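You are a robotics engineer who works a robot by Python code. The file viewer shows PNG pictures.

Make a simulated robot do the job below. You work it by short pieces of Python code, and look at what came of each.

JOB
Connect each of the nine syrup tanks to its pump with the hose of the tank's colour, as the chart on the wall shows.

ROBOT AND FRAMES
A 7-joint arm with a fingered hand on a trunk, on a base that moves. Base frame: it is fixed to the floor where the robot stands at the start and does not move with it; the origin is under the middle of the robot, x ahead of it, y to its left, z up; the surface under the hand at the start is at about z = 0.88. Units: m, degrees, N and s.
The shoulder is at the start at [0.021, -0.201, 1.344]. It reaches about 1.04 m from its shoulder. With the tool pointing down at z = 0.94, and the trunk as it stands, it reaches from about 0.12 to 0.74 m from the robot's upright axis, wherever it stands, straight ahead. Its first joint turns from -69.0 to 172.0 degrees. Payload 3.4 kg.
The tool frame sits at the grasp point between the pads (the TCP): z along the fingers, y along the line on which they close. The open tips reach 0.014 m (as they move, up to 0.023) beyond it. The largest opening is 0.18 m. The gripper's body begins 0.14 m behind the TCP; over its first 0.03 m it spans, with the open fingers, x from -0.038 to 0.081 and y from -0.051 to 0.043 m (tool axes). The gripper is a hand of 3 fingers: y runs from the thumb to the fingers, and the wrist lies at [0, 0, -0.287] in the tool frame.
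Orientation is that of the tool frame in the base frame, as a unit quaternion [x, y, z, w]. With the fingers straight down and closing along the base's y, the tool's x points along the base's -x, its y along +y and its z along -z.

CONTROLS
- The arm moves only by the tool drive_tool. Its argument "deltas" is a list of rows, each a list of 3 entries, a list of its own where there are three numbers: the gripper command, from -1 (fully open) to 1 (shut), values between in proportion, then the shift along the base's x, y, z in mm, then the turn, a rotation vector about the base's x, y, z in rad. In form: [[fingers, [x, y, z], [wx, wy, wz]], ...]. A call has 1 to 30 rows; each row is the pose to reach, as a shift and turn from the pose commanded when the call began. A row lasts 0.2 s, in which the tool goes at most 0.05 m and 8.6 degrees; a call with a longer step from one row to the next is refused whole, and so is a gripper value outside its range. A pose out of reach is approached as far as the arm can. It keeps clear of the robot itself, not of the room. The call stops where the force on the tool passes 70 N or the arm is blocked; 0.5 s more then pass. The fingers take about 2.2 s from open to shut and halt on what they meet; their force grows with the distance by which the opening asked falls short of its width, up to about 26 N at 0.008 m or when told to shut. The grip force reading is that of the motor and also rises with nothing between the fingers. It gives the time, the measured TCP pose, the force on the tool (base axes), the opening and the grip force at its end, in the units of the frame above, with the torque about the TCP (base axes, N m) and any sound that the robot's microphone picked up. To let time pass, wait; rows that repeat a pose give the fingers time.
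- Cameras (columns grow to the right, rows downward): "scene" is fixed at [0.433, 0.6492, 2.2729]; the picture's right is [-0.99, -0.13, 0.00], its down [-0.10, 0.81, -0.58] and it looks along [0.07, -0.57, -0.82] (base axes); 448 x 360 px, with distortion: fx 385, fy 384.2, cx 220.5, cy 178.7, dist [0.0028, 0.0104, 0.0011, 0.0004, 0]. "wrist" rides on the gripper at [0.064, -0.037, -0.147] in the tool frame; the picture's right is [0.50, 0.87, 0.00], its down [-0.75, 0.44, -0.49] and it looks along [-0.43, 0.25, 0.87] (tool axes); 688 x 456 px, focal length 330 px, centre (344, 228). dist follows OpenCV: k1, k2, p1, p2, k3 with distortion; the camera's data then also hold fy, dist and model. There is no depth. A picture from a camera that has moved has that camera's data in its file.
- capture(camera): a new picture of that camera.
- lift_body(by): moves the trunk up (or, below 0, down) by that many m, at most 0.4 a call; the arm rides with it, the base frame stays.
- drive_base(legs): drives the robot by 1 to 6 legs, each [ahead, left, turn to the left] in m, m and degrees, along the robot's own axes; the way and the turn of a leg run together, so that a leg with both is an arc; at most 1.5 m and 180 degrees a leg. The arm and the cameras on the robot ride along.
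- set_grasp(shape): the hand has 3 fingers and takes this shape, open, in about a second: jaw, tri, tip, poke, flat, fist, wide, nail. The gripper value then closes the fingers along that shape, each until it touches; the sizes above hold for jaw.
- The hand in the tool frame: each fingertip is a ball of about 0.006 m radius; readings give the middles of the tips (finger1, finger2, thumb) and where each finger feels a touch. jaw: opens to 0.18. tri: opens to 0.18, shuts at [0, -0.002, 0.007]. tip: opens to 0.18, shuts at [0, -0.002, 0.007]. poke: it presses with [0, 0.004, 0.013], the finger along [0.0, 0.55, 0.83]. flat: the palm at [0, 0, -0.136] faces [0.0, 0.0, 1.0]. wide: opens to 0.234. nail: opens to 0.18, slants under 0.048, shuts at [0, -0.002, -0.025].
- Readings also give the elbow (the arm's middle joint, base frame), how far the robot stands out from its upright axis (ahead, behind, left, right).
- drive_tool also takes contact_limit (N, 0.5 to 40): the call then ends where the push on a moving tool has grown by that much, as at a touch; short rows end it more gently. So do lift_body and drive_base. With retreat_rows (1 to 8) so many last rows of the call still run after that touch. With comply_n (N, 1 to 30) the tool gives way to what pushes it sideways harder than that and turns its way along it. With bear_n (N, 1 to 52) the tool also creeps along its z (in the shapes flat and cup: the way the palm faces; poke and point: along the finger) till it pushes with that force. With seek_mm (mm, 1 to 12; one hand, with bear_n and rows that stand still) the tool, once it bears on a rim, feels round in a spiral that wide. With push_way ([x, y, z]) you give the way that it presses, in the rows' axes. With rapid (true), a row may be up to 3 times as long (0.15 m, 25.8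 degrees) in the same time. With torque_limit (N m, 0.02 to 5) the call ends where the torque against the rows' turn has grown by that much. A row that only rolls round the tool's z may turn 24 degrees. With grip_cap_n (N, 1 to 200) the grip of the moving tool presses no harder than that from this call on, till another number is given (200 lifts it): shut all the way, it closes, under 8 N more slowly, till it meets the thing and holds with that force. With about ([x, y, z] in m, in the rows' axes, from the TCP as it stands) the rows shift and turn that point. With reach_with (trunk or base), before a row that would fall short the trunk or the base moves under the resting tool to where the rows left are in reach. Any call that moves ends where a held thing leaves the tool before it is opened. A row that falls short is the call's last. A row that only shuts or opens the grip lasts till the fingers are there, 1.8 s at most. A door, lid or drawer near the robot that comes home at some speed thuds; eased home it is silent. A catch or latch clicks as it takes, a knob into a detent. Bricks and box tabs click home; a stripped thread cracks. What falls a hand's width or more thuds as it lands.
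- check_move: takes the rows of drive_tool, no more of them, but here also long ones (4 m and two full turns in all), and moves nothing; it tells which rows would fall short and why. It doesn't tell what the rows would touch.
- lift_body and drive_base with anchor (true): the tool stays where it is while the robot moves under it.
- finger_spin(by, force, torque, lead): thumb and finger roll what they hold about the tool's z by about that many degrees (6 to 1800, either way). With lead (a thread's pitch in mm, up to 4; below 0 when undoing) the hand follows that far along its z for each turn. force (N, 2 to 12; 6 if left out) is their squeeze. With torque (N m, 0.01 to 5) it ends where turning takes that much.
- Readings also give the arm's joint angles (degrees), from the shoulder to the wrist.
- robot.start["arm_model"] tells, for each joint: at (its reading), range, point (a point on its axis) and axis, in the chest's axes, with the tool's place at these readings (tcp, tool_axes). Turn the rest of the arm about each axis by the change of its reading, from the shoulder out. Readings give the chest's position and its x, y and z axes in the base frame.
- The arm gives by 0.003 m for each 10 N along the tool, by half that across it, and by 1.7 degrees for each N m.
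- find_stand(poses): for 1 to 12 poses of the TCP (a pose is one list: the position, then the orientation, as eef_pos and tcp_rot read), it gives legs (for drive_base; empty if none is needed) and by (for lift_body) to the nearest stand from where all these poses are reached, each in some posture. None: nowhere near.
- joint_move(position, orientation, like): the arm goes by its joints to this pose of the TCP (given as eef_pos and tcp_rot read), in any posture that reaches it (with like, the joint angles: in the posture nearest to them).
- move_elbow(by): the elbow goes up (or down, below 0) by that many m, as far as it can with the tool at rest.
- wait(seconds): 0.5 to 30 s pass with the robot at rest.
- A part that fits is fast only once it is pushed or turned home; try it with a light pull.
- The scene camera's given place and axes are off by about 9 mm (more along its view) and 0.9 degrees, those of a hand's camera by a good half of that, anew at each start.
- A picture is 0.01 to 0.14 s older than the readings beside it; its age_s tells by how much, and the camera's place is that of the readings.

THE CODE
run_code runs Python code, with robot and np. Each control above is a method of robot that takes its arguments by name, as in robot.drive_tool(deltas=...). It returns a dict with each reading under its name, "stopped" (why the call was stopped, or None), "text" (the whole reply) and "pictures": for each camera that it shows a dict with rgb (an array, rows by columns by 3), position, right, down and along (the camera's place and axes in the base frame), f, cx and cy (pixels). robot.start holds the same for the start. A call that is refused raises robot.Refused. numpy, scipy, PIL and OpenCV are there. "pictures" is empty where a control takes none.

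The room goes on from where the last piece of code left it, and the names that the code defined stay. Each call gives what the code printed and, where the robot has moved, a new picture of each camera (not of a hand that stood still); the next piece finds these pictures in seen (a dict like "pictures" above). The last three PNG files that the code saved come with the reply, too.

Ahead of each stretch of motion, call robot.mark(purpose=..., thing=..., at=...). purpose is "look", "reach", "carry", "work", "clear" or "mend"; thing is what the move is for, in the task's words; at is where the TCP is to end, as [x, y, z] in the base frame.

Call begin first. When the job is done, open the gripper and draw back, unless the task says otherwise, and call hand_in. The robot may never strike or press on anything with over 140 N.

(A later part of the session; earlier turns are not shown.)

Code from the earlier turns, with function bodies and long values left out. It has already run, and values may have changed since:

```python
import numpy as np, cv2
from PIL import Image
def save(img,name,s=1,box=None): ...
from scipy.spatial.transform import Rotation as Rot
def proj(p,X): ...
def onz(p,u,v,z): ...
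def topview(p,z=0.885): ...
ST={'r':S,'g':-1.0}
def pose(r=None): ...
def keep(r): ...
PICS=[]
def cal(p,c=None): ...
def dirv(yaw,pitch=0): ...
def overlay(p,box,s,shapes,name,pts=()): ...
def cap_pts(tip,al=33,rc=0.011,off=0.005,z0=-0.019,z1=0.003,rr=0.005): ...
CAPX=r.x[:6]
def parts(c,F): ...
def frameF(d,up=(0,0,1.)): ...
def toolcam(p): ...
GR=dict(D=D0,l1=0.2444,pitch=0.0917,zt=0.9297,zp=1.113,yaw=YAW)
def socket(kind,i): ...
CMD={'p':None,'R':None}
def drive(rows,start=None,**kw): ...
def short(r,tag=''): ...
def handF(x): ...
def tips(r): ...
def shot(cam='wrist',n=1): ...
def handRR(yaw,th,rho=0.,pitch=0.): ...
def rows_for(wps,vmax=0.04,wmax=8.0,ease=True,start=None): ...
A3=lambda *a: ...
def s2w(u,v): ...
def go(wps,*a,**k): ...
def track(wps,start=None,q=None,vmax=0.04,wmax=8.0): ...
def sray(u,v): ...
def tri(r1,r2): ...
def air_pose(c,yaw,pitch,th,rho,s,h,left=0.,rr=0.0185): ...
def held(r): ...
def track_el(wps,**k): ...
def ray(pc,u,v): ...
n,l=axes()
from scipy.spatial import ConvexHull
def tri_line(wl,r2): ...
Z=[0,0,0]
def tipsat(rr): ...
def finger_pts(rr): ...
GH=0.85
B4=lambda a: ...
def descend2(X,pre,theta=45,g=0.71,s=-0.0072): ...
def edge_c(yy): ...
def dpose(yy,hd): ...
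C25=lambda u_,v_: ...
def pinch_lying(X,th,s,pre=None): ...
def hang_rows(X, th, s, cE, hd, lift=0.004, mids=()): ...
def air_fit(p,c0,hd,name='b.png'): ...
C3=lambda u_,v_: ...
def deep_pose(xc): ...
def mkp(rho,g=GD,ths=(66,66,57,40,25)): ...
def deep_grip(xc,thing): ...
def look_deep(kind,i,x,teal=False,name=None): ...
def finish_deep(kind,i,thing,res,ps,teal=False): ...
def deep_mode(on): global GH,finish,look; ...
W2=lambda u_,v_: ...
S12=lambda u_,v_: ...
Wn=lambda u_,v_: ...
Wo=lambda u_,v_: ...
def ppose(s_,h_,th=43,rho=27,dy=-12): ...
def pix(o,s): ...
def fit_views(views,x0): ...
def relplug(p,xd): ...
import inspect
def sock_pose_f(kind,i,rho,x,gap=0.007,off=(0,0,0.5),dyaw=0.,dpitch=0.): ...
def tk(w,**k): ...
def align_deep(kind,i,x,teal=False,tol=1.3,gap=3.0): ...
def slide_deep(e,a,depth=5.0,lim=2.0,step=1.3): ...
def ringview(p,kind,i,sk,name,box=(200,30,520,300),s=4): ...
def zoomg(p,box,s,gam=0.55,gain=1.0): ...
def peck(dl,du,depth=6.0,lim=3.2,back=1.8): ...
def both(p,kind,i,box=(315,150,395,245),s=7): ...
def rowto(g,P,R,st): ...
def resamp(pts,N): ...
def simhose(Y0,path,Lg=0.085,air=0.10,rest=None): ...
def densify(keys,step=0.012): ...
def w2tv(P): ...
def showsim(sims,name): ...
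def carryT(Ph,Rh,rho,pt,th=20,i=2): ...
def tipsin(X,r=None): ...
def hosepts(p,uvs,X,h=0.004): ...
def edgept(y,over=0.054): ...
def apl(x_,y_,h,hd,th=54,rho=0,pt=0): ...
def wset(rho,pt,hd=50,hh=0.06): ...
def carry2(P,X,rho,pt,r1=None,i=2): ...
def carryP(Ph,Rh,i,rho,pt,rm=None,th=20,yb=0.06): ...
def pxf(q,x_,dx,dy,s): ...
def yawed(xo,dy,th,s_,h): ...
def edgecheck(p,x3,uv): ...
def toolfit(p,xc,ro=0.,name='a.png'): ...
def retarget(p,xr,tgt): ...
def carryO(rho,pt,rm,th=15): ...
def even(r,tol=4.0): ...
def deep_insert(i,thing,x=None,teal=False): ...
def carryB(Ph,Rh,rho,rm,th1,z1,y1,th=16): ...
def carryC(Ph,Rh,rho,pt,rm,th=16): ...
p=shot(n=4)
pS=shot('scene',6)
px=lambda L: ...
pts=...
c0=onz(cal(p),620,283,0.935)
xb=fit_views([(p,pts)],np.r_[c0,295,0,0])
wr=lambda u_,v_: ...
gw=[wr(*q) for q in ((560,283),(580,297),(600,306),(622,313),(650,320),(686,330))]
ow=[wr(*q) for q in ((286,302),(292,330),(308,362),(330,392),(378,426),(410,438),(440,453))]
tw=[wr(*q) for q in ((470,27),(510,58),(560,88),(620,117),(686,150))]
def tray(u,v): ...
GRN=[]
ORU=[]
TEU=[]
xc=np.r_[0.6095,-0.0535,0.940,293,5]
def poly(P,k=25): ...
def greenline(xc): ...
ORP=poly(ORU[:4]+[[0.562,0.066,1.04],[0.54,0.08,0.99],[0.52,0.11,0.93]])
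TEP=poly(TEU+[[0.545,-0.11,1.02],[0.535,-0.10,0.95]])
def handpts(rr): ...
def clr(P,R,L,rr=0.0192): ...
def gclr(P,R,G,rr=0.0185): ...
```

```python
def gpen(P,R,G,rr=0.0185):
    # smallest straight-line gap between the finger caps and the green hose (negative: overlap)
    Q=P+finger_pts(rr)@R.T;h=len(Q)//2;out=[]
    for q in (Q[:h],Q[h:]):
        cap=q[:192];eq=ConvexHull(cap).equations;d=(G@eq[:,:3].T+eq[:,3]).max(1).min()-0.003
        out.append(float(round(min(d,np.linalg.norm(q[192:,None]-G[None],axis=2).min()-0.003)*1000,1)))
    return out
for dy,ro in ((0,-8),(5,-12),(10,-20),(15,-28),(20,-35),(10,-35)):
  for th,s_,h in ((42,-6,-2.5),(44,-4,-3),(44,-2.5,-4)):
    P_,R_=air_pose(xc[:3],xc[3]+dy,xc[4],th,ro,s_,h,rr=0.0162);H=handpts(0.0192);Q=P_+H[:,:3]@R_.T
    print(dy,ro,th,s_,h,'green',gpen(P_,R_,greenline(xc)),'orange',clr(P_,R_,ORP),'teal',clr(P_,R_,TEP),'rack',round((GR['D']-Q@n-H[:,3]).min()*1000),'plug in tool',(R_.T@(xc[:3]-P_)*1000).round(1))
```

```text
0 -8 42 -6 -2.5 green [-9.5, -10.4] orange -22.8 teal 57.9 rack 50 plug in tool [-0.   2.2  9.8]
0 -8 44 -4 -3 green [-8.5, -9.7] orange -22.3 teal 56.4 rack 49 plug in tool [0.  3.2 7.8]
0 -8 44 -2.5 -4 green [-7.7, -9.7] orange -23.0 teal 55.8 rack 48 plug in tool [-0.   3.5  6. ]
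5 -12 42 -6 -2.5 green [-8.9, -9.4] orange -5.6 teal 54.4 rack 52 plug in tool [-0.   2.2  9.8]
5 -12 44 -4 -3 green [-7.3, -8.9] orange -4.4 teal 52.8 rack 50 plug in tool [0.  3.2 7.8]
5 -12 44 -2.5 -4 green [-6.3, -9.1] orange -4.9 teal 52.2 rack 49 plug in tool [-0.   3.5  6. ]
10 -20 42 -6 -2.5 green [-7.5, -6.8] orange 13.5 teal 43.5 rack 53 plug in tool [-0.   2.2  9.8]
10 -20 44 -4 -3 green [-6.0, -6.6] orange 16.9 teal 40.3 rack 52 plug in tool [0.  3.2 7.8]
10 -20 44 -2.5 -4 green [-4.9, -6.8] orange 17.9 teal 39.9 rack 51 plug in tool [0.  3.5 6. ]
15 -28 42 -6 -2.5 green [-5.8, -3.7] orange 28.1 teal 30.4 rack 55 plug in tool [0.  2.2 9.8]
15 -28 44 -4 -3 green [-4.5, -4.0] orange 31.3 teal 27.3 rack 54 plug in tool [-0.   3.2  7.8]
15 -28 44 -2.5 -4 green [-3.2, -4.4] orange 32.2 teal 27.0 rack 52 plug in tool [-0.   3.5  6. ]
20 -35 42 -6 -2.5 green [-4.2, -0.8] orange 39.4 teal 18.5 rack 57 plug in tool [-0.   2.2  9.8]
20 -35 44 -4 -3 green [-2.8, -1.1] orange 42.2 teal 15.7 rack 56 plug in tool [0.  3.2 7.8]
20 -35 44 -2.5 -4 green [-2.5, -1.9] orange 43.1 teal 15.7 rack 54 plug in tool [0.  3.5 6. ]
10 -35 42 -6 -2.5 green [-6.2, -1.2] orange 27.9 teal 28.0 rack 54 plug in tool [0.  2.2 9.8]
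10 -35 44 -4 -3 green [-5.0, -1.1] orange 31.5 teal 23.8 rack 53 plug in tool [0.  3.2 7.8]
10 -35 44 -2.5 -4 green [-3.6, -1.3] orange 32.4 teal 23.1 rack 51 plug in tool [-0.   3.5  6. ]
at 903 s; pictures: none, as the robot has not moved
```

```python
for dy,ro in ((5,-10),(8,-14),(10,-18)):
  for th,s_,h in ((52,2,0.5),(52,4,0),(56,4,-0.5),(48,4,0)):
    P_,R_=air_pose(xc[:3],xc[3]+dy,xc[4],th,ro,s_,h,rr=0.0162);H=handpts(0.0192);Q=P_+H[:,:3]@R_.T
    print(dy,ro,th,s_,h,'green',gpen(P_,R_,greenline(xc)),'orange',clr(P_,R_,ORP),'teal',clr(P_,R_,TEP),'rack',round((GR['D']-Q@n-H[:,3]).min()*1000))
Pp,Rp=air_pose(xc[:3],xc[3]+8,xc[4],53,-14,4,0,rr=0.0162);p0,R0_=pose()
Pv=Pp+[-0.014,0.004,0.036]
w=[(p0+[-0.028,0.0,-0.002],R0_,0.8),(A3(0.595,-0.04,1.065),handRR(335,33,-8),0.69),(A3(0.592,-0.05,1.01),handRR(312,45,-13),0.69),(Pv,Rp,0.69)]
Q=track_el(w,vmax=0.03,wmax=7)
rows=rows_for(w,0.03,7);cl=[(clr(p0+np.array(r_[1])/1000,Rot.from_rotvec(r_[2]).as_matrix()@R0_,ORP),clr(p0+np.array(r_[1])/1000,Rot.from_rotvec(r_[2]).as_matrix()@R0_,TEP)) for r_ in rows];print(cl)
cE=edgept(0.05,0.059)
def apb(x_,y_,z_,hd,pt=0,ro=0,th=53): return air_pose(A3(x_,y_,z_),hd,pt,th,ro,4,0,rr=0.0162)+(0.85,)
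wb=[(Pp+[-0.004,0,0.02],Rp,0.85),apb(0.555,-0.045,0.99,295,3,-14),apb(0.46,-0.03,1.0,272,0,-10),apb(0.35,-0.005,0.97,238,0,-4),apb(0.25,0.03,0.92,204,0,0),apb(0.2,0.047,0.892,189,-4,0),apb(*cE,0.870,185,-18,0,48)]
Q2,_,_=track([(Pp,Rp,0.7)],start=(Pv,Rp),q=Q[-1]);Q3=tk(wb,start=(Pp,Rp),q=Q2[-1],vmax=0.04,wmax=8)
```

```text
5 -10 52 2 0.5 green [-0.7, -2.7] orange 4.7 teal 46.1 rack 48
5 -10 52 4 0 green [-0.0, -2.1] orange 5.1 teal 45.2 rack 46
5 -10 56 4 -0.5 green [0.7, -1.9] orange 11.3 teal 44.1 rack 46
5 -10 48 4 0 green [-1.0, -2.7] orange -1.0 teal 46.2 rack 46
8 -14 52 2 0.5 green [-1.5, -1.9] orange 18.5 teal 39.7 rack 48
8 -14 52 4 0 green [-0.5, -1.2] orange 18.8 teal 39.5 rack 47
8 -14 56 4 -0.5 green [-0.0, -1.2] orange 24.9 teal 38.8 rack 47
8 -14 48 4 0 green [-0.6, -1.7] orange 12.6 teal 41.3 rack 47
10 -18 52 2 0.5 green [-1.5, -0.9] orange 27.5 teal 33.4 rack 49
10 -18 52 4 0 green [-0.4, -0.2] orange 29.0 teal 33.3 rack 48
10 -18 56 4 -0.5 green [0.0, -0.3] orange 34.8 teal 32.1 rack 47
10 -18 48 4 0 green [-0.4, -0.5] orange 24.4 teal 34.9 rack 47
err 0.000 dq [2. 2. 3. 5. 6. 4. 3.] margin 16 q2 12..23 elbow z min 1.25 end [ 0.3  -0.25  1.25] wrist-rack 0.247 [  88.   12. -105.   90.   50.  -99.  -36.] every row is in reach
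[(30.1, 22.9), (35.2, 29.8), (34.0, 31.9), (30.7, 32.2), (26.8, 33.6), (20.9, 36.5), (13.8, 36.2), (11.7, 32.2), (15.7, 27.8), (18.6, 24.9), (20.6, 24.9)]
err 0.000 n 19 dq [ 4.  3.  3. 10. 11.  7. 11.] margin 0 q6 -115..-77 elbow z min 1.23 end [ 0.29 -0.3   1.23] [  85.   19. -104.  124.  101.  -77.   96.]
at 903 s; pictures: scene, wrist
```

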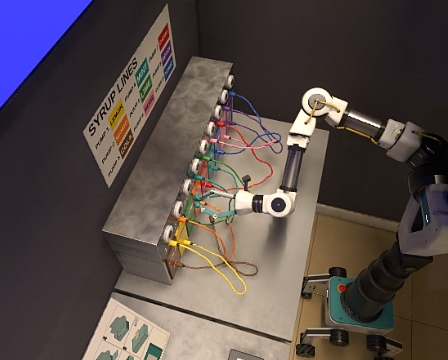

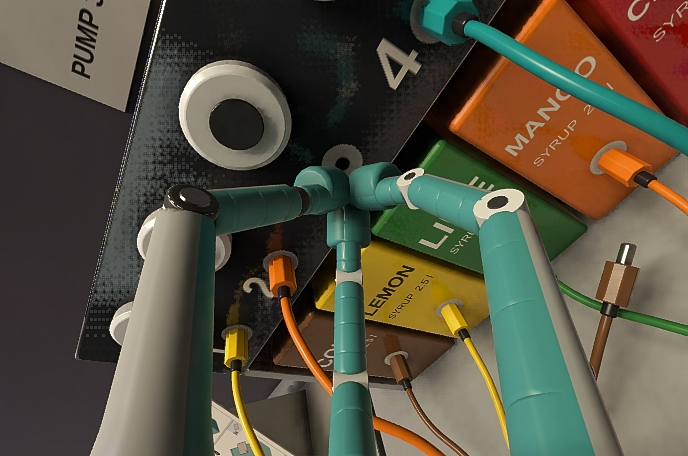

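```python
deep_mode(False)
Pp,Rp=air_pose(xc[:3],xc[3]+10,xc[4],54,-18,4,-0.3,rr=0.0162);Pv=Pp-Rp[:,2]*0.028+[0,0,0.006]
w=[(p0+[-0.028,0.0,-0.002],R0_,0.8),(A3(0.595,-0.04,1.065),handRR(335,33,-9),0.69),(A3(0.591,-0.049,1.01),handRR(313,46,-16),0.69),(Pv,Rp,0.69)]
robot.mark(purpose='mend',thing='fallen brown cola hose plug: take it up again',at=Pp.tolist())
r=go(w,vmax=0.03,wmax=7);print(r['joint angles'],r['elbow']);tips(r)
p=shot(n=4);xr,x0=toolfit(p,xc)
```

```text
go t 905.5 pos [0.5931, -0.0469, 0.9758] F [-0.5, -0.8, -0.1] w 0.0288 grip 0.0 [] 
[86.7, 14.2, -104.4, 95.1, 45.5, -97.8, -33.0] [0.2948, -0.2652, 1.2405]
   tips [[18.0, 9.9, 6.7], [-16.9, 10.1, 7.4], [-0.3, -20.7, 6.8]] D 30.7
predicted [ 1.6 13.5 37.5] [57.2 -9.4] fit [ 1.8 13.6 35.4] [58.2 -9.  -6.7] (218, 0.42)
at 906 s; pictures: scene, wrist, a.png
```

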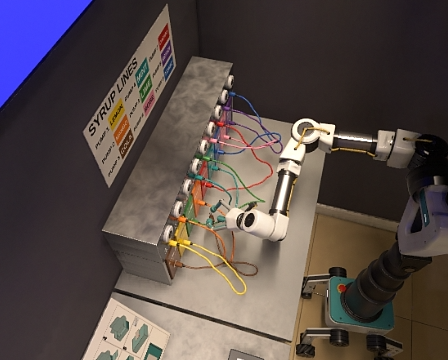

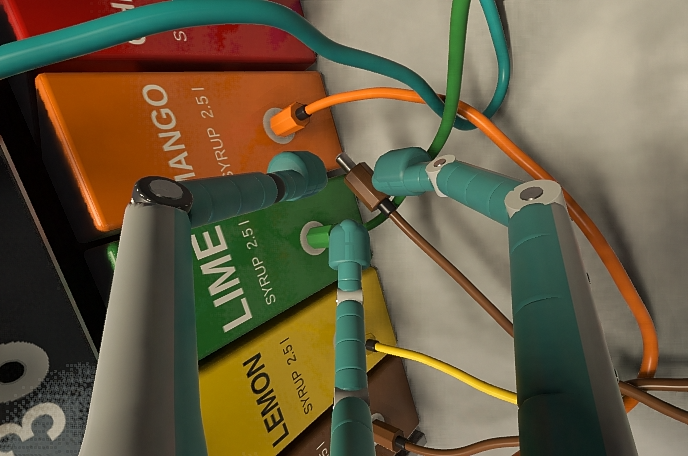

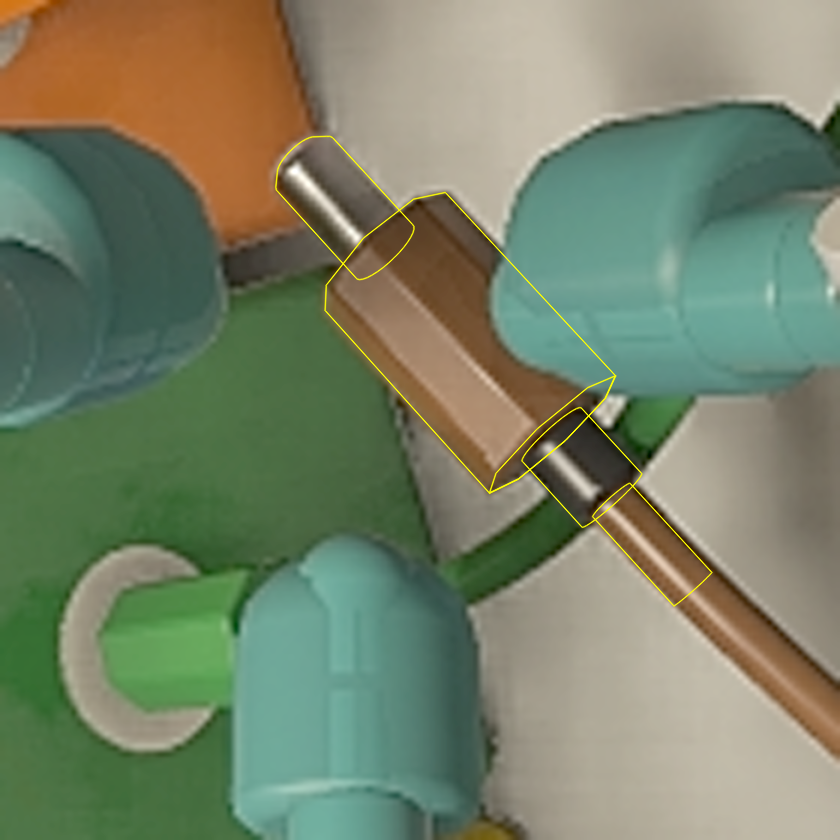

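```python
cw=p['pos']+p['R']@xr[:3];pc_=cal(p);uv2=proj(toolcam(p),xr[:3])[0];pprev=[q for q in PICS if q.get('cam')=='wrist' and q['r']['time']==902.7][-1]
c3,er=tri(ray(pc_,*uv2),ray(cal(pprev),*proj(cal(pprev),xb[:3])[0]));print(cw.round(4),c3.round(4),round(er,4))
Fw=p['R']@handF(np.r_[xr[:5],0]);xc=np.r_[(c3*2+cw)/3,np.degrees(np.arctan2(Fw[1,0],Fw[0,0]))%360,np.degrees(np.arcsin(Fw[2,0]))];print(xc.round(4))
Pp,Rp=air_pose(xc[:3],xc[3]+9,xc[4],54,-18,3.5,-0.5,rr=0.0162);print(gpen(Pp,Rp,greenline(xc)))
Q2,_,_=track([(Pp,Rp,0.7)])
def wback(pt,ro,dy): return [(Pp+[-0.004,0,0.02],Rp,0.85),apb(0.555,-0.047+dy*0.4,0.985,299,pt*0.5,ro),apb(0.46,-0.04+dy,0.995,277,pt,ro),apb(0.35,-0.02+dy,0.965,241,pt,ro*0.5),apb(0.25,0.025+dy*0.3,0.92,205,pt*0.6,0),apb(0.2,0.046,0.892,189,-6,0),apb(*cE,0.870,185,-18,0,48)]
for pt,ro,dy in ((-8,-14,0),(-14,-14,0),(-14,-14,-0.04),(-20,-10,-0.02),(-12,-25,-0.02)):
    print(pt,ro,dy,end=' ');Q3=tk(wback(pt,ro,dy),start=(Pp,Rp),q=Q2[-1],vmax=0.04,wmax=8)
```

```text
[ 0.6081 -0.0526  0.9414] [ 0.6106 -0.0528  0.9387] 0.0008
[  0.6098  -0.0527   0.9396 293.0262   6.0355]
[-0.8, -0.4]
-8 -14 0 err 0.000 n 19 dq [ 3.  2.  5.  8.  9.  6. 11.] margin 0 q6 -115..-86 elbow z min 1.18 end [ 0.27 -0.31  1.18] [ 76.  21. -94. 124.  97. -86.  98.]
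-14 -14 0 err 0.000 n 19 dq [ 2.  3.  6.  7.  8.  5. 10.] margin 0 q6 -115..-92 elbow z min 1.14 end [ 0.26 -0.31  1.14] [ 70.  21. -89. 124.  94. -92.  98.]
-14 -14 -0.04 err 0.000 n 19 dq [ 2.  4.  6.  7.  8.  5. 10.] margin 0 q6 -115..-92 elbow z min 1.15 end [ 0.26 -0.31  1.15] [ 70.  21. -89. 124.  94. -92.  98.]
-20 -10 -0.02 err 0.000 n 20 dq [ 3.  2.  5.  6.  8.  4. 10.] margin 1 q6 -114..-94 elbow z min 1.12 end [ 0.25 -0.31  1.12] [ 66.  21. -85. 124.  92. -96.  99.]
-12 -25 -0.02 err 0.000 n 20 dq [ 4.  5.  4.  8.  9.  6. 10.] margin 0 q6 -115..-90 elbow z min 1.16 end [ 0.27 -0.31  1.16] [ 72.  21. -91. 124.  95. -90.  98.]
at 906 s; pictures: none, as the robot has not moved
```

```python
r=keep(robot.move_elbow(by=0.11));short(r,'elbow');print(r['joint angles'],r['elbow']);CMD['p']=None
r=go([(Pp,Rp,0.69)],vmax=0.009,wmax=4,tag='down',contact_limit=3)
p=shot(n=4);xr,x0=toolfit(p,xc)
print('tips in plug frame',((np.array(r['fingertips'])-xr[:3])@handF(np.r_[xr[:5],0])*1000).round(1).tolist())
for pt,ro,dy in ((0,-10,0),(-8,-12,0),(-14,-12,-0.02)):
    print(pt,ro,dy,end=' ');Q3=track_el(wback(pt,ro,dy),vmax=0.04,wmax=8)
```

```text
elbow t 906.9 pos [0.5935, -0.0472, 0.9739] F [1.1, -0.1, 0.4] w 0.0288 grip 0.0 [] 
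[101.1, 7.7, -126.6, 95.3, 59.7, -81.3, -20.8] [0.2995, -0.2267, 1.3507]
down t 908.7 pos [0.6097, -0.0578, 0.9522] F [-1.0, 0.4, 1.0] w 0.0288 grip 0.0 [] 
predicted [ 0.4 12.   5.5] [57.  -8.4] fit [ 2.7 13.   7. ] [55.7 -8.2 -7.1] (279, 0.39)
tips in plug frame [[4.5, -14.8, 2.0], [-0.2, 19.8, 1.3], [27.0, 6.9, 19.2]]
0 -10 0 err 0.000 dq [ 2.  2.  4.  9.  9.  8. 12.] margin 7 q2 4..16 elbow z min 1.28 end [ 0.29 -0.28  1.28] wrist-rack 0.251 [  90.   16. -112.  122.  102.  -68.   94.] every row is in reach
-8 -12 0 err 0.000 dq [ 3.  2.  5.  8.  9.  7. 11.] margin 14 q2 8..17 elbow z min 1.28 end [ 0.29 -0.28  1.28] wrist-rack 0.251 [  89.   17. -111.  122.  102.  -69.   95.] every row is in reach
-14 -12 -0.02 err 0.000 dq [ 2.  4.  5.  7.  8.  7. 11.] margin 19 q2 8..19 elbow z min 1.28 end [ 0.29 -0.28  1.28] wrist-rack 0.247 [  89.   17. -111.  122.  102.  -69.   95.] every row is in reach
at 909 s; pictures: scene, wrist, a.png
```

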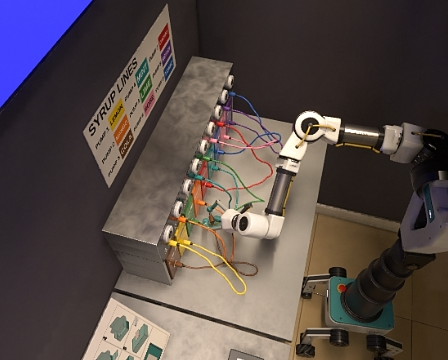

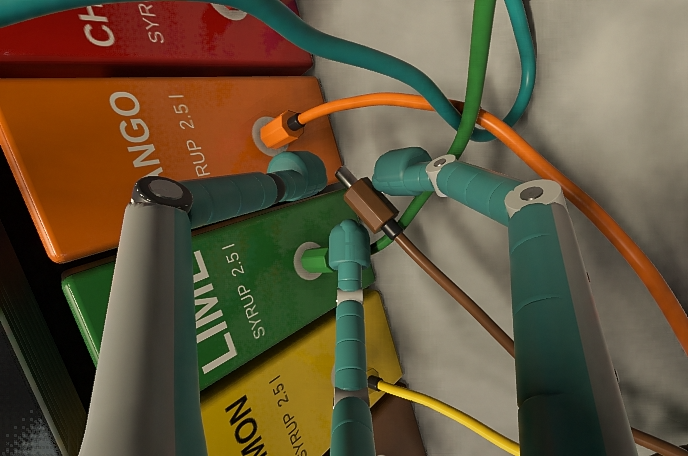

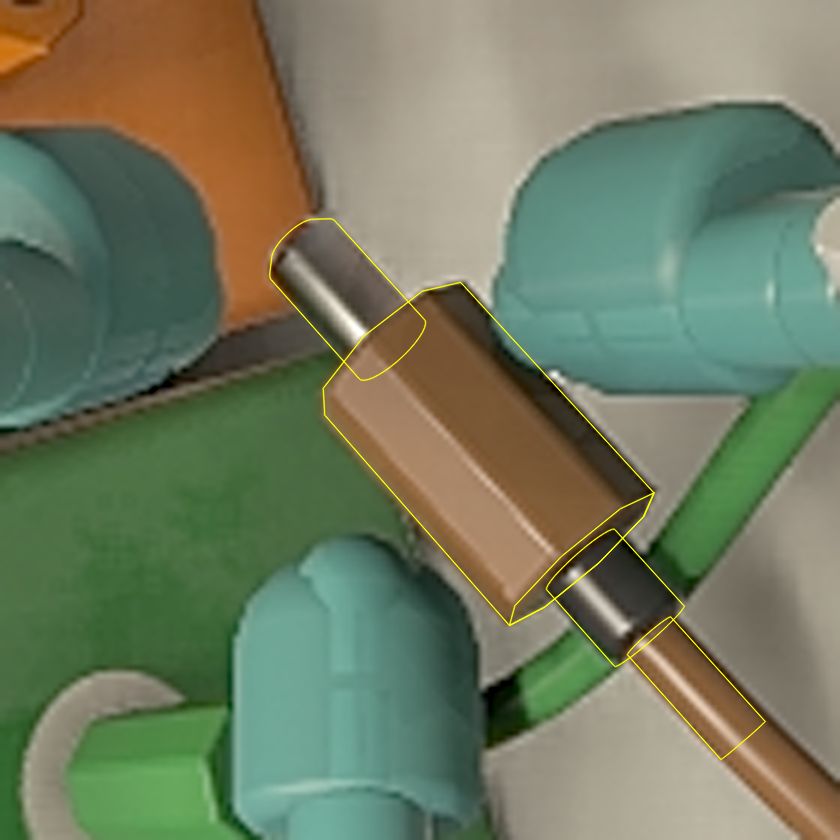

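```python
Fw=p['R']@handF(np.r_[xr[:5],0]);d=(Fw@np.array([1.3,-2.0,-2.6])).tolist();dh=(np.array(d)*0.7).tolist()
r=drive([[0.70,dh,Z],[0.72,d,Z],[0.78,d,Z],[GH,d,Z],[GH,d,Z]],grip_cap_n=11);short(r,'close');tips(r);t=np.array(r['fingertips'])*1000
p=shot();ps=[p]
if held(r) and (t[0,1]+t[1,1])/2-t[2,1]>=14.0 and even(r,4.5):
    Pp,Rp=pose();robot.mark(purpose='mend',thing='brown plug back to the edge, for a deeper grip',at=[cE[0],cE[1],0.882])
    r=go(wback(-8,-12,0),vmax=0.04,wmax=8,tag='back');tips(r)
    if held(r) and not r['stopped']:
        r=drive([[0.76,Z,Z],[0.69,Z,Z],[0.69,Z,Z]]);short(r,'open')
p=shot(n=4);Image.fromarray(zoomg(p,(290,130,470,300),5,0.6)).save('a.png');print(ST['r']['joint angles'],ST['r']['elbow'])
pS=shot('scene',3);tv=topview(pS);save(tv,'b.png',1.25,box=(350,230,1450,850))
```

```text
close t 910.5 pos [0.6101, -0.06, 0.9494] F [0.4, 0.4, 0.0] w 0.0176 grip 11.3 ['mean force: [-0.28, -0.16, 0.14]', 'touch: [[0.0078, 0.0039, 0.0071], [-0.0078, 0.0051, 0.0055], [0.0002, -0.0067, 0.0062]]'] 
   tips [[12.3, 4.3, 6.2], [-12.4, 5.0, 6.2], [0.5, -10.0, 5.4]] D 14.7
back t 914.8 pos [0.1636, 0.0491, 0.8821] F [0.9, 0.0, -0.1] w 0.0159 grip 9.5 ['touch: [[0.0091, 0.0038, 0.0069], [-0.0085, 0.005, 0.0064], [0.0002, -0.0047, 0.0055]]'] 
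   tips [[12.5, 4.3, 6.9], [-12.3, 5.9, 6.5], [-0.5, -8.7, 5.7]] D 13.8
open t 916.1 pos [0.1634, 0.0491, 0.882] F [0.6, -0.5, 1.1] w 0.0277 grip 0.1 ['mean force: [0.24, 0.2, 0.1]'] 
[90.9, 15.8, -111.5, 122.0, 104.1, -68.2, 94.3] [0.2918, -0.2766, 1.2905]
at 916 s; pictures: scene, wrist, a.png, b.png
```

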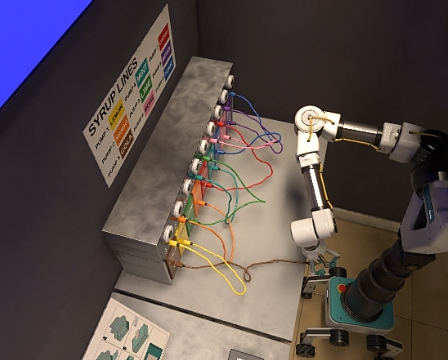

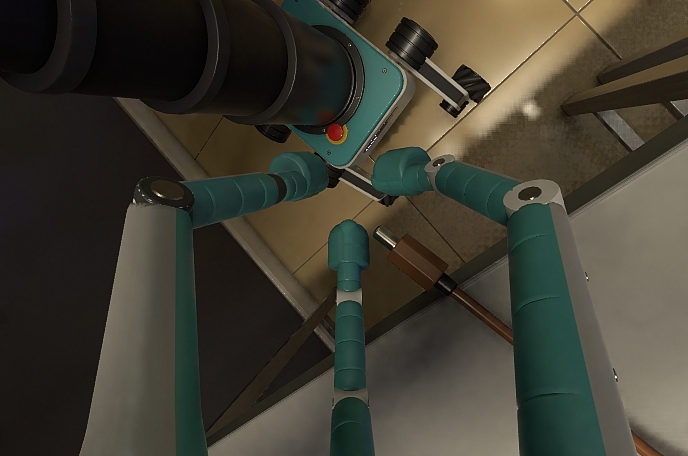

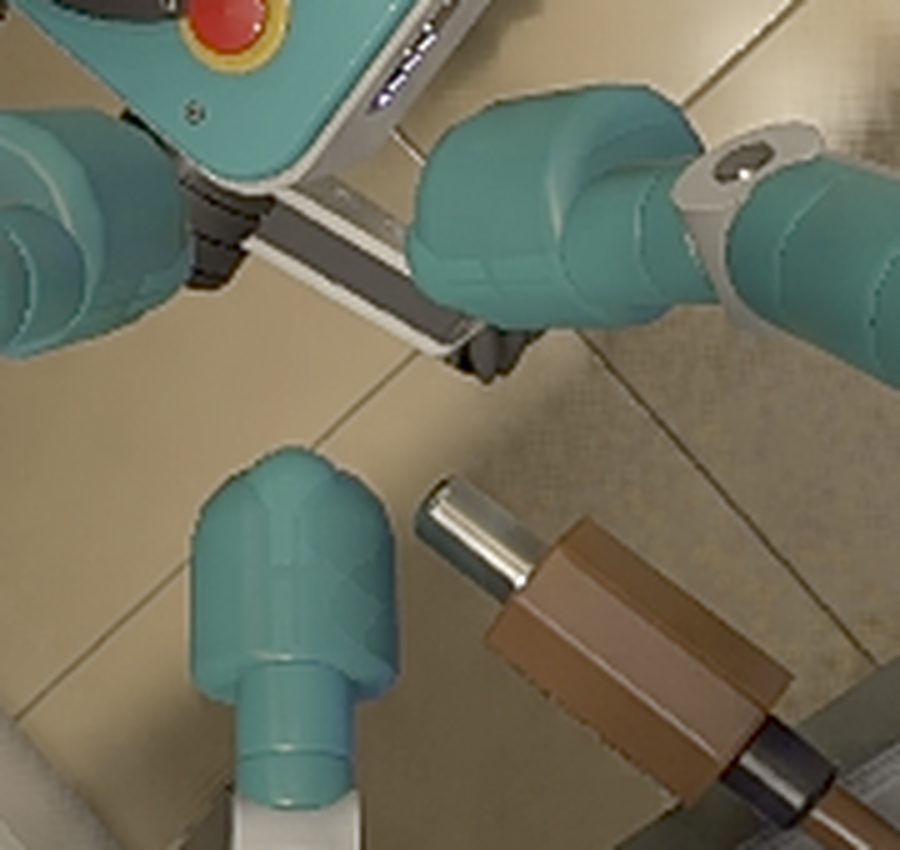

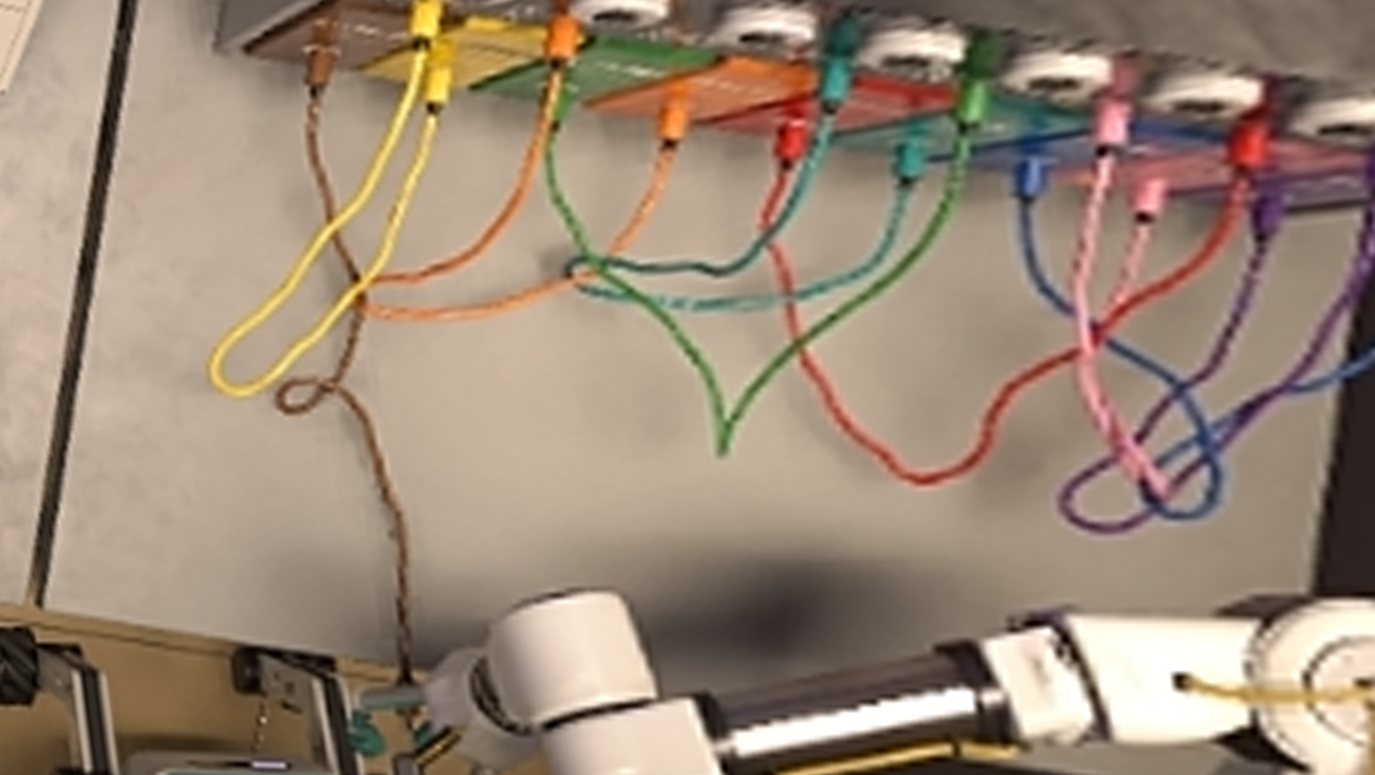

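```python
import inspect
names=[k for k,v in globals().items() if callable(v) and getattr(v,'__module__',None)=='__main__' or inspect.isfunction(v)]
print(sorted(names))
from PIL import Image
ps=robot.capture(camera='scene'); pw=robot.capture(camera='wrist')
print(type(ps), ps.keys())
def getpic(r,cam):
    return r['pictures'][cam] if 'pictures' in r else r
a=getpic(ps,'scene'); b=getpic(pw,'wrist')
Image.fromarray(a['rgb']).resize((1344,1080),Image.LANCZOS).save('s.png')
Image.fromarray(b['rgb']).resize((1376,912),Image.LANCZOS).save('w.png')
```

```text
['A3', 'B', 'B4', 'Bn', 'Bo', 'Bs', 'C25', 'C3', 'Rt', 'Rz', 'S12', 'S14', 'S7', 'W2', 'Wn', 'Wo', '_fh', '_finish0', '_go', '_hsv', '_loc', '_look0', '_ls', '_rows_for0', 'add_rings', 'aim', 'air_fit', 'air_pose', 'align_deep', 'all_ik', 'ap', 'apb', 'apl', 'arc', 'armview', 'at_plug', 'avg', 'axes', 'ball_pts', 'base', 'best_carry', 'bil', 'both', 'brief', 'build', 'byt', 'c8', 'cal', 'camt', 'cap_pts', 'carry2', 'carryB', 'carryC', 'carryO', 'carryP', 'carryT', 'carry_on', 'carry_plan', 'carry_wps', 'check', 'chest', 'chroma_edges', 'close', 'close_air', 'clr', 'coarse', 'connect', 'cproj', 'crop', 'cyl', 'deep_grip', 'deep_insert', 'deep_mode', 'deep_pose', 'densify', 'descend', 'descend2', 'dirv', 'dirx', 'dpose', 'draw_fit', 'drift', 'drive', 'edge_c', 'edge_clear', 'edge_model', 'edgecheck', 'edgept', 'ell', 'ell_edges', 'enter', 'even', 'f', 'fa', 'faceview', 'fast_fit', 'fast_fit2', 'fast_fit3', 'fast_socket', 'fb', 'feas', 'find_carry', 'finger_hulls', 'finger_mask', 'finger_pts', 'fingermask', 'finish', 'finish_deep', 'fit_air', 'fit_free', 'fit_hand', 'fit_held', 'fit_lie', 'fit_one', 'fit_seated', 'fit_tool', 'fit_views', 'fit_wide', 'fit_x', 'fixpose', 'fk', 'flank_h', 'frameF', 'free_px', 'gapd', 'gaps',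 'gclr', 'gn', 'go', 'go_next', 'gpen', 'grads', 'graspR', 'grasp_pose', 'greenline', 'hF', 'handF', 'handR', 'handRR', 'hand_clear', 'handpts', 'hang_rows', 'held', 'hold_at', 'hose_top', 'hosepts', 'hover_pose', 'hover_wps', 'hsamp', 'hsvmask', 'huevec', 'hull_eq', 'hull_eval', 'hull_samples', 'hull_samples2', 'ik', 'ikbest', 'ikm', 'ikpos', 'init_plug', 'ins_pose', 'jeval', 'jmove', 'jsim', 'jway', 'keep', 'labimg', 'lastpic', 'least_squares', 'leave', 'leave_go', 'leave_rows', 'leave_wps', 'let_go', 'level_in', 'lift', 'lineup', 'linprog', 'local_socket', 'locate', 'look', 'look_deep', 'manual_fit', 'map_coordinates', 'minimize', 'mk', 'mkT', 'mkg', 'mkp', 'model', 'multi', 'near', 'next_wps', 'onplane', 'onz', 'ortho', 'overlay', 'parse_touch', 'parts', 'peak', 'peck', 'pinch_lying', 'pix', 'plan_j', 'plan_lin', 'plug_from', 'plug_pts', 'poly', 'pose', 'pose_for', 'ppose', 'pre_pose', 'press', 'press2', 'proj', 'pull', 'pump_socket', 'push', 'px', 'pxf', 'quiet', 'rax', 'ray', 'regrip', 'regrip_press', 'rel', 'relp', 'relplug', 'relpose', 'relrow', 'resamp', 'resid', 'resid2', 'retarget', 'ring_fit', 'ring_pts', 'ringview', 'room', 'rot_wps', 'rows_for', 'rowto', 'rs', 's11', 's2w', 's5', 's6', 'samp', 'save', 'sc', 'scan', 'sd', 'sdq', 'seat', 'seat_overlay', 'sheet', 'shift', 'short', 'shot', 'showsim', 'sim', 'simhose', 'simq', 'slerp', 'slide_deep', 'slide_in', 'sock_pose', 'sock_pose_f', 'sock_pose_x', 'socket', 'solve_grid', 'sp', 'sp5', 'splev', 'splprep', 'sray', 'stage1', 'start_wps', 'tip_err', 'tips', 'tips_at', 'tipsat', 'tipsin', 'tk', 'to_hover', 'toolcam', 'toolfit', 'toolray', 'top', 'topview', 'touch', 'track', 'track_el', 'tray', 'tri', 'tri_line', 'tv2xy', 'w2tv', 'w2z', 'w5', 'w8', 'wback', 'wc_', 'wn', 'world_from_x', 'wq', 'wr', 'wset', 'wtip',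 'wz', 'x_from_world', 'yaw_theta', 'yawed', 'ypr', 'z', 'zoomg']
<class 'dict'> dict_keys(['stopped', 'text', 'taken', 'pictures'])
at 916 s; pictures: s.png, w.png
```

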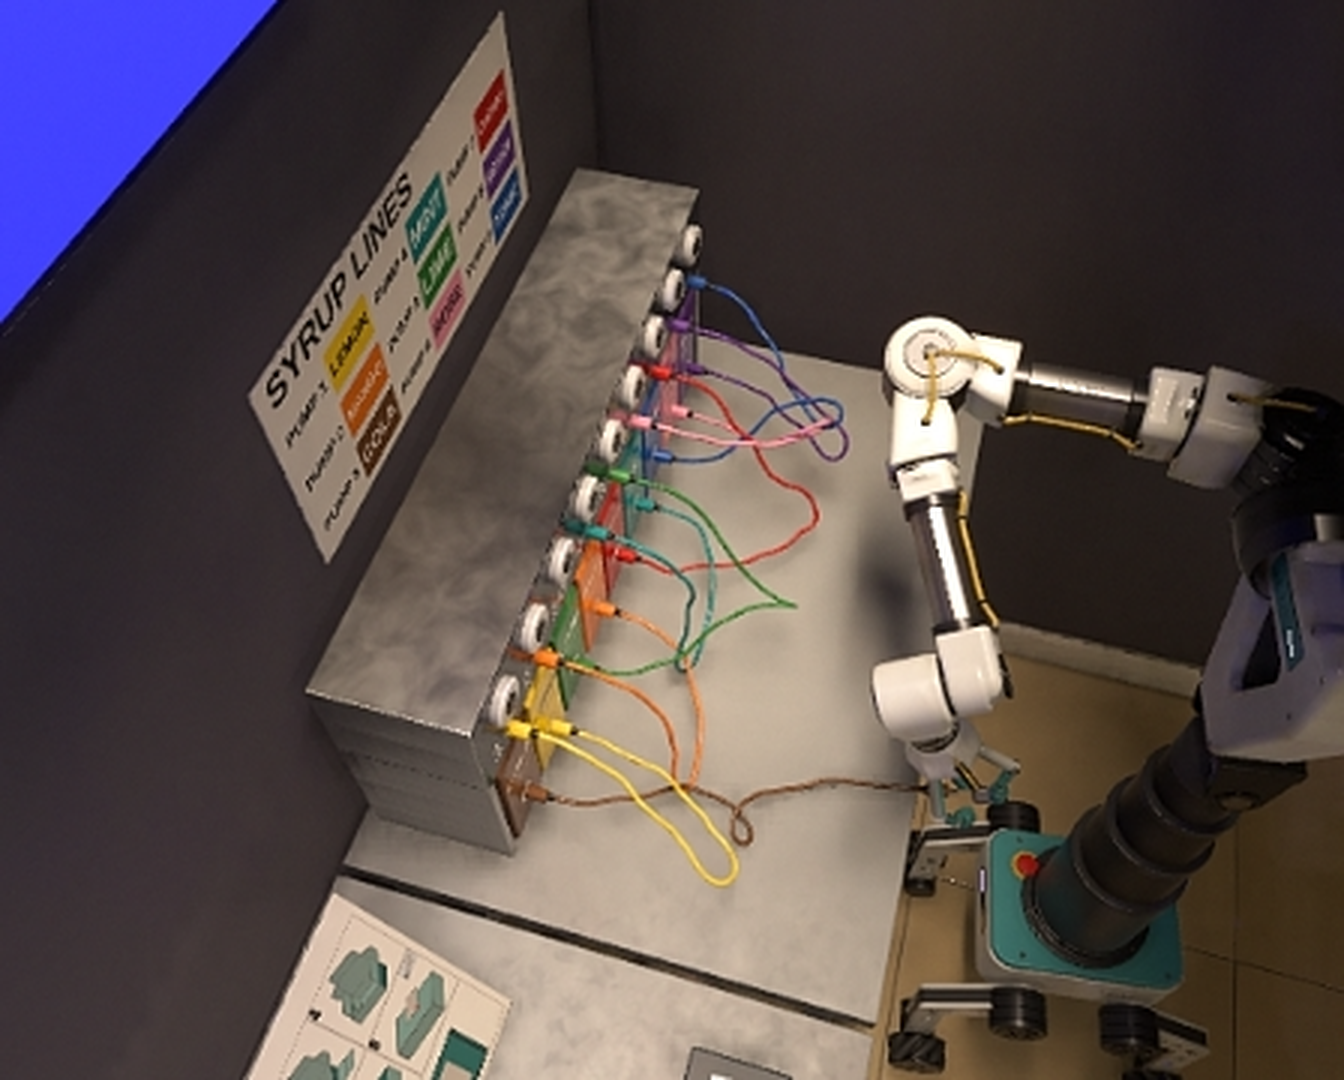

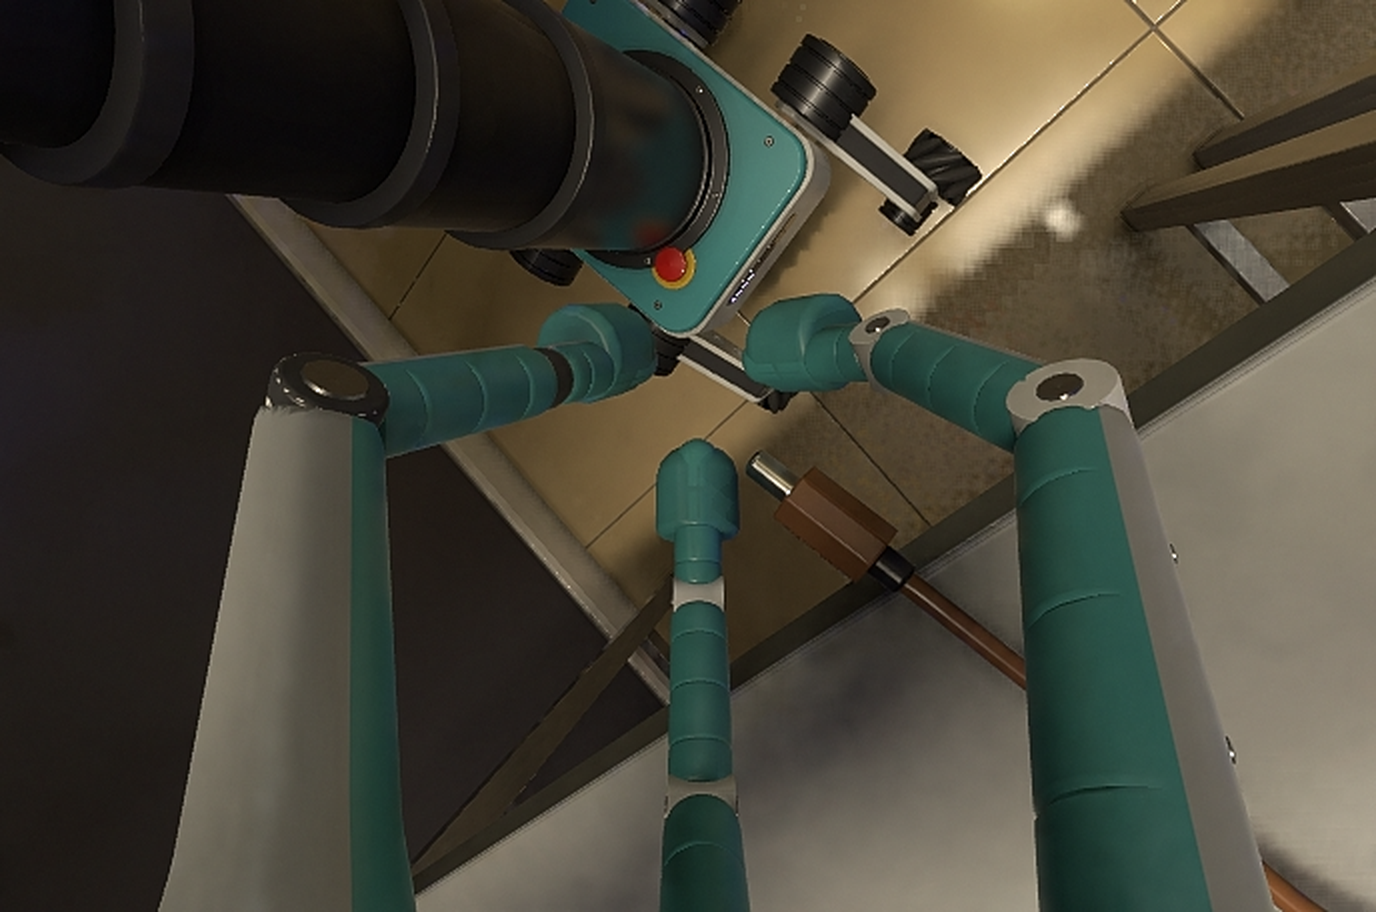

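```python
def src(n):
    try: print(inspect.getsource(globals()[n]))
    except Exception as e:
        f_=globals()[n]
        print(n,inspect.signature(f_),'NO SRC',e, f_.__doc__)
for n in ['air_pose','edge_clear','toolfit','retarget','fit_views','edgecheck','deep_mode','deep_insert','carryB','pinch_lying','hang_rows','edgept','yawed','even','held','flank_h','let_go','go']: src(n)
```

```text
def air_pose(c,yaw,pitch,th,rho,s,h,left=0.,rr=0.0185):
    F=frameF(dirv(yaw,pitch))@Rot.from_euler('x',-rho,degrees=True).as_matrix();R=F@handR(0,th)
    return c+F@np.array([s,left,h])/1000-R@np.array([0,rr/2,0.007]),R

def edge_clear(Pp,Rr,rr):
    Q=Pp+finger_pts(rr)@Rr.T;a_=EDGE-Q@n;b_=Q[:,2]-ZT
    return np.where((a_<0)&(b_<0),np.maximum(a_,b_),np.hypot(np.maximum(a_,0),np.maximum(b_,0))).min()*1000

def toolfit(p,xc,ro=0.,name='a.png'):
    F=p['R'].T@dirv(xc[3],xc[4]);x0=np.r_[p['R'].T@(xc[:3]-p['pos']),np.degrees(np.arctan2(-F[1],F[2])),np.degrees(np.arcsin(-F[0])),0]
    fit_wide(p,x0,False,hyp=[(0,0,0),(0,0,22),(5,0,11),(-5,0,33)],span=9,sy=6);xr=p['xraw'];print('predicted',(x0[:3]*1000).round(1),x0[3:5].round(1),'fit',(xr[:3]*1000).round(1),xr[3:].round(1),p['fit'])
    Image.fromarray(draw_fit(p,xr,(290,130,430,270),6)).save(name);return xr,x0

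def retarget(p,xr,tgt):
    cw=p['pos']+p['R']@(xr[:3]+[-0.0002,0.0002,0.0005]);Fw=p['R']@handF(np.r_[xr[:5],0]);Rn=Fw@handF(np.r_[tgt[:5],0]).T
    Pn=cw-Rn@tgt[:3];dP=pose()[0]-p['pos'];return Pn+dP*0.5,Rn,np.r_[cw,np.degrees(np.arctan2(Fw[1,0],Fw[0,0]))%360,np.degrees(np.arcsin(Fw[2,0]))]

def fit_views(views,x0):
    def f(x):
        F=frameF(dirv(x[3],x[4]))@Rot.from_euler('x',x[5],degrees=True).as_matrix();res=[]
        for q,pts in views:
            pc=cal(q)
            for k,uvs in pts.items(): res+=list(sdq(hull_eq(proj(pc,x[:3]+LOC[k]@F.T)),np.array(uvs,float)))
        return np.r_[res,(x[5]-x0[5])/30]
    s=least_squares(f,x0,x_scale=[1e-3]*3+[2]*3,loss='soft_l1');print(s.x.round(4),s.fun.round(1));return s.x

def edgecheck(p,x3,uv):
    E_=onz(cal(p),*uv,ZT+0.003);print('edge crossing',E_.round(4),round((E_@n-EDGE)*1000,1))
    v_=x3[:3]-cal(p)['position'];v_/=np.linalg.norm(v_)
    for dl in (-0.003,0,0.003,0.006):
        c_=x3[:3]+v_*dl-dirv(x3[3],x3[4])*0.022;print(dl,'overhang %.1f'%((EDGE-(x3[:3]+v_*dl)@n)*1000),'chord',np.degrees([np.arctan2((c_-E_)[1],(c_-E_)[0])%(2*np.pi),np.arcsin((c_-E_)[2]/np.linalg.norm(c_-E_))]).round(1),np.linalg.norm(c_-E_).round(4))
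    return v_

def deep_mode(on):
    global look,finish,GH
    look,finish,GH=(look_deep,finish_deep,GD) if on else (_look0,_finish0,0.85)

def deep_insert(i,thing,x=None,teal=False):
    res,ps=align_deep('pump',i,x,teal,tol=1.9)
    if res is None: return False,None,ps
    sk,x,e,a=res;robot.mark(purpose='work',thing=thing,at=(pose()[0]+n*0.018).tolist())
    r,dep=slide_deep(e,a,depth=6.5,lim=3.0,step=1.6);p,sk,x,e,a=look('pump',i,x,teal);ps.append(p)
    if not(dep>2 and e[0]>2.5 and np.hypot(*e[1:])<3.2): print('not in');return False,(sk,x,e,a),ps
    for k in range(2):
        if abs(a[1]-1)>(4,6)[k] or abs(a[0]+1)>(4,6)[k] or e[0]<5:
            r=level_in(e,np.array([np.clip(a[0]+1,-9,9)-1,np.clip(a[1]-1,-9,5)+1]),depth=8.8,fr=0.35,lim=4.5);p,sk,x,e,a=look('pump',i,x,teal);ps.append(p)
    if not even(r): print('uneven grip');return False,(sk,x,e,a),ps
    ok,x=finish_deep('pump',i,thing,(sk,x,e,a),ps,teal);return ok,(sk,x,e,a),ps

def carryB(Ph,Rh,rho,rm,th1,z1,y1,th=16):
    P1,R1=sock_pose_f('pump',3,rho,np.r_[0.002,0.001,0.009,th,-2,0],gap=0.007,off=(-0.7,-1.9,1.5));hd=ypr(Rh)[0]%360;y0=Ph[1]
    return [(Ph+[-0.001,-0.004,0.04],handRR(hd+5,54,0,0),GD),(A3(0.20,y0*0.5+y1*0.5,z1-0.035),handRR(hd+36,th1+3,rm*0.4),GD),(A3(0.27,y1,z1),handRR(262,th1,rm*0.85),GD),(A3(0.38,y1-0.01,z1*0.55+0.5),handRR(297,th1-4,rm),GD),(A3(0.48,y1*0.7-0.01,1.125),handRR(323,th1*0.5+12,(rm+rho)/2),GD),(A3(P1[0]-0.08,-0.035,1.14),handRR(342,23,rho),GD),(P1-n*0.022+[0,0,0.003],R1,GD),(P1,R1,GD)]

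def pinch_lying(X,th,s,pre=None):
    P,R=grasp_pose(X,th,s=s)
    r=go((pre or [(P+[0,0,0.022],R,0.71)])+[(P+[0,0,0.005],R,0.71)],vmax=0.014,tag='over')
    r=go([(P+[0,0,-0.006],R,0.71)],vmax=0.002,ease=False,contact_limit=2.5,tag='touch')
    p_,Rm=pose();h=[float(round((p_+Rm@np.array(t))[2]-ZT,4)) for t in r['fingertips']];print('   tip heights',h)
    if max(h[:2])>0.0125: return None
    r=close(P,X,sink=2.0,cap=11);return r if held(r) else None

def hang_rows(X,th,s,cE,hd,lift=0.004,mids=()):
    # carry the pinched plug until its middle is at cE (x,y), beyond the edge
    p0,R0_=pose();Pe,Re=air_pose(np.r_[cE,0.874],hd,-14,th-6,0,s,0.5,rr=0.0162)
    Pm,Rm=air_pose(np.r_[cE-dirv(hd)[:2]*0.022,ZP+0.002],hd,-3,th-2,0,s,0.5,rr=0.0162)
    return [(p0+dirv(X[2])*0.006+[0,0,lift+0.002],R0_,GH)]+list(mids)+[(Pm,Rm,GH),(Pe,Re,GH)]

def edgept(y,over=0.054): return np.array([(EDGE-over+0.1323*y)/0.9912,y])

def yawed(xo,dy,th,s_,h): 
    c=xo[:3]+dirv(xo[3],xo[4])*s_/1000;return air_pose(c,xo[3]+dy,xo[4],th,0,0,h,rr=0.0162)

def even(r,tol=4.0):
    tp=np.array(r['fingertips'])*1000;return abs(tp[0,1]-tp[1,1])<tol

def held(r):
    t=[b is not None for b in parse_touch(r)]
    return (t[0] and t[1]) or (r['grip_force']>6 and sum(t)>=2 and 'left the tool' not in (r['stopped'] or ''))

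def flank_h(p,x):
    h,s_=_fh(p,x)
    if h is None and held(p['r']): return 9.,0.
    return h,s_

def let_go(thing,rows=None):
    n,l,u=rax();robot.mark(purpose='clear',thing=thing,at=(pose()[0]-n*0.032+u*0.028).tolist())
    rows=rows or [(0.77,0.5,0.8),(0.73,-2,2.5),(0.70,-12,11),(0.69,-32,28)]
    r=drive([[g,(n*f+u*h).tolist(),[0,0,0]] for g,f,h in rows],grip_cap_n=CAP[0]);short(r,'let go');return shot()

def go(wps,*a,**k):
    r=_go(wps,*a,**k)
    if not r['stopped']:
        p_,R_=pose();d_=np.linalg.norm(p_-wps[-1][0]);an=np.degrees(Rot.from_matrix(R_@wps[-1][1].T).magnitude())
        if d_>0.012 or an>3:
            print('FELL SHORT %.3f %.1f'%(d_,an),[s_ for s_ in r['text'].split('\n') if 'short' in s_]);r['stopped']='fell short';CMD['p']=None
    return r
at 916 s; pictures: none, as the robot has not moved
```

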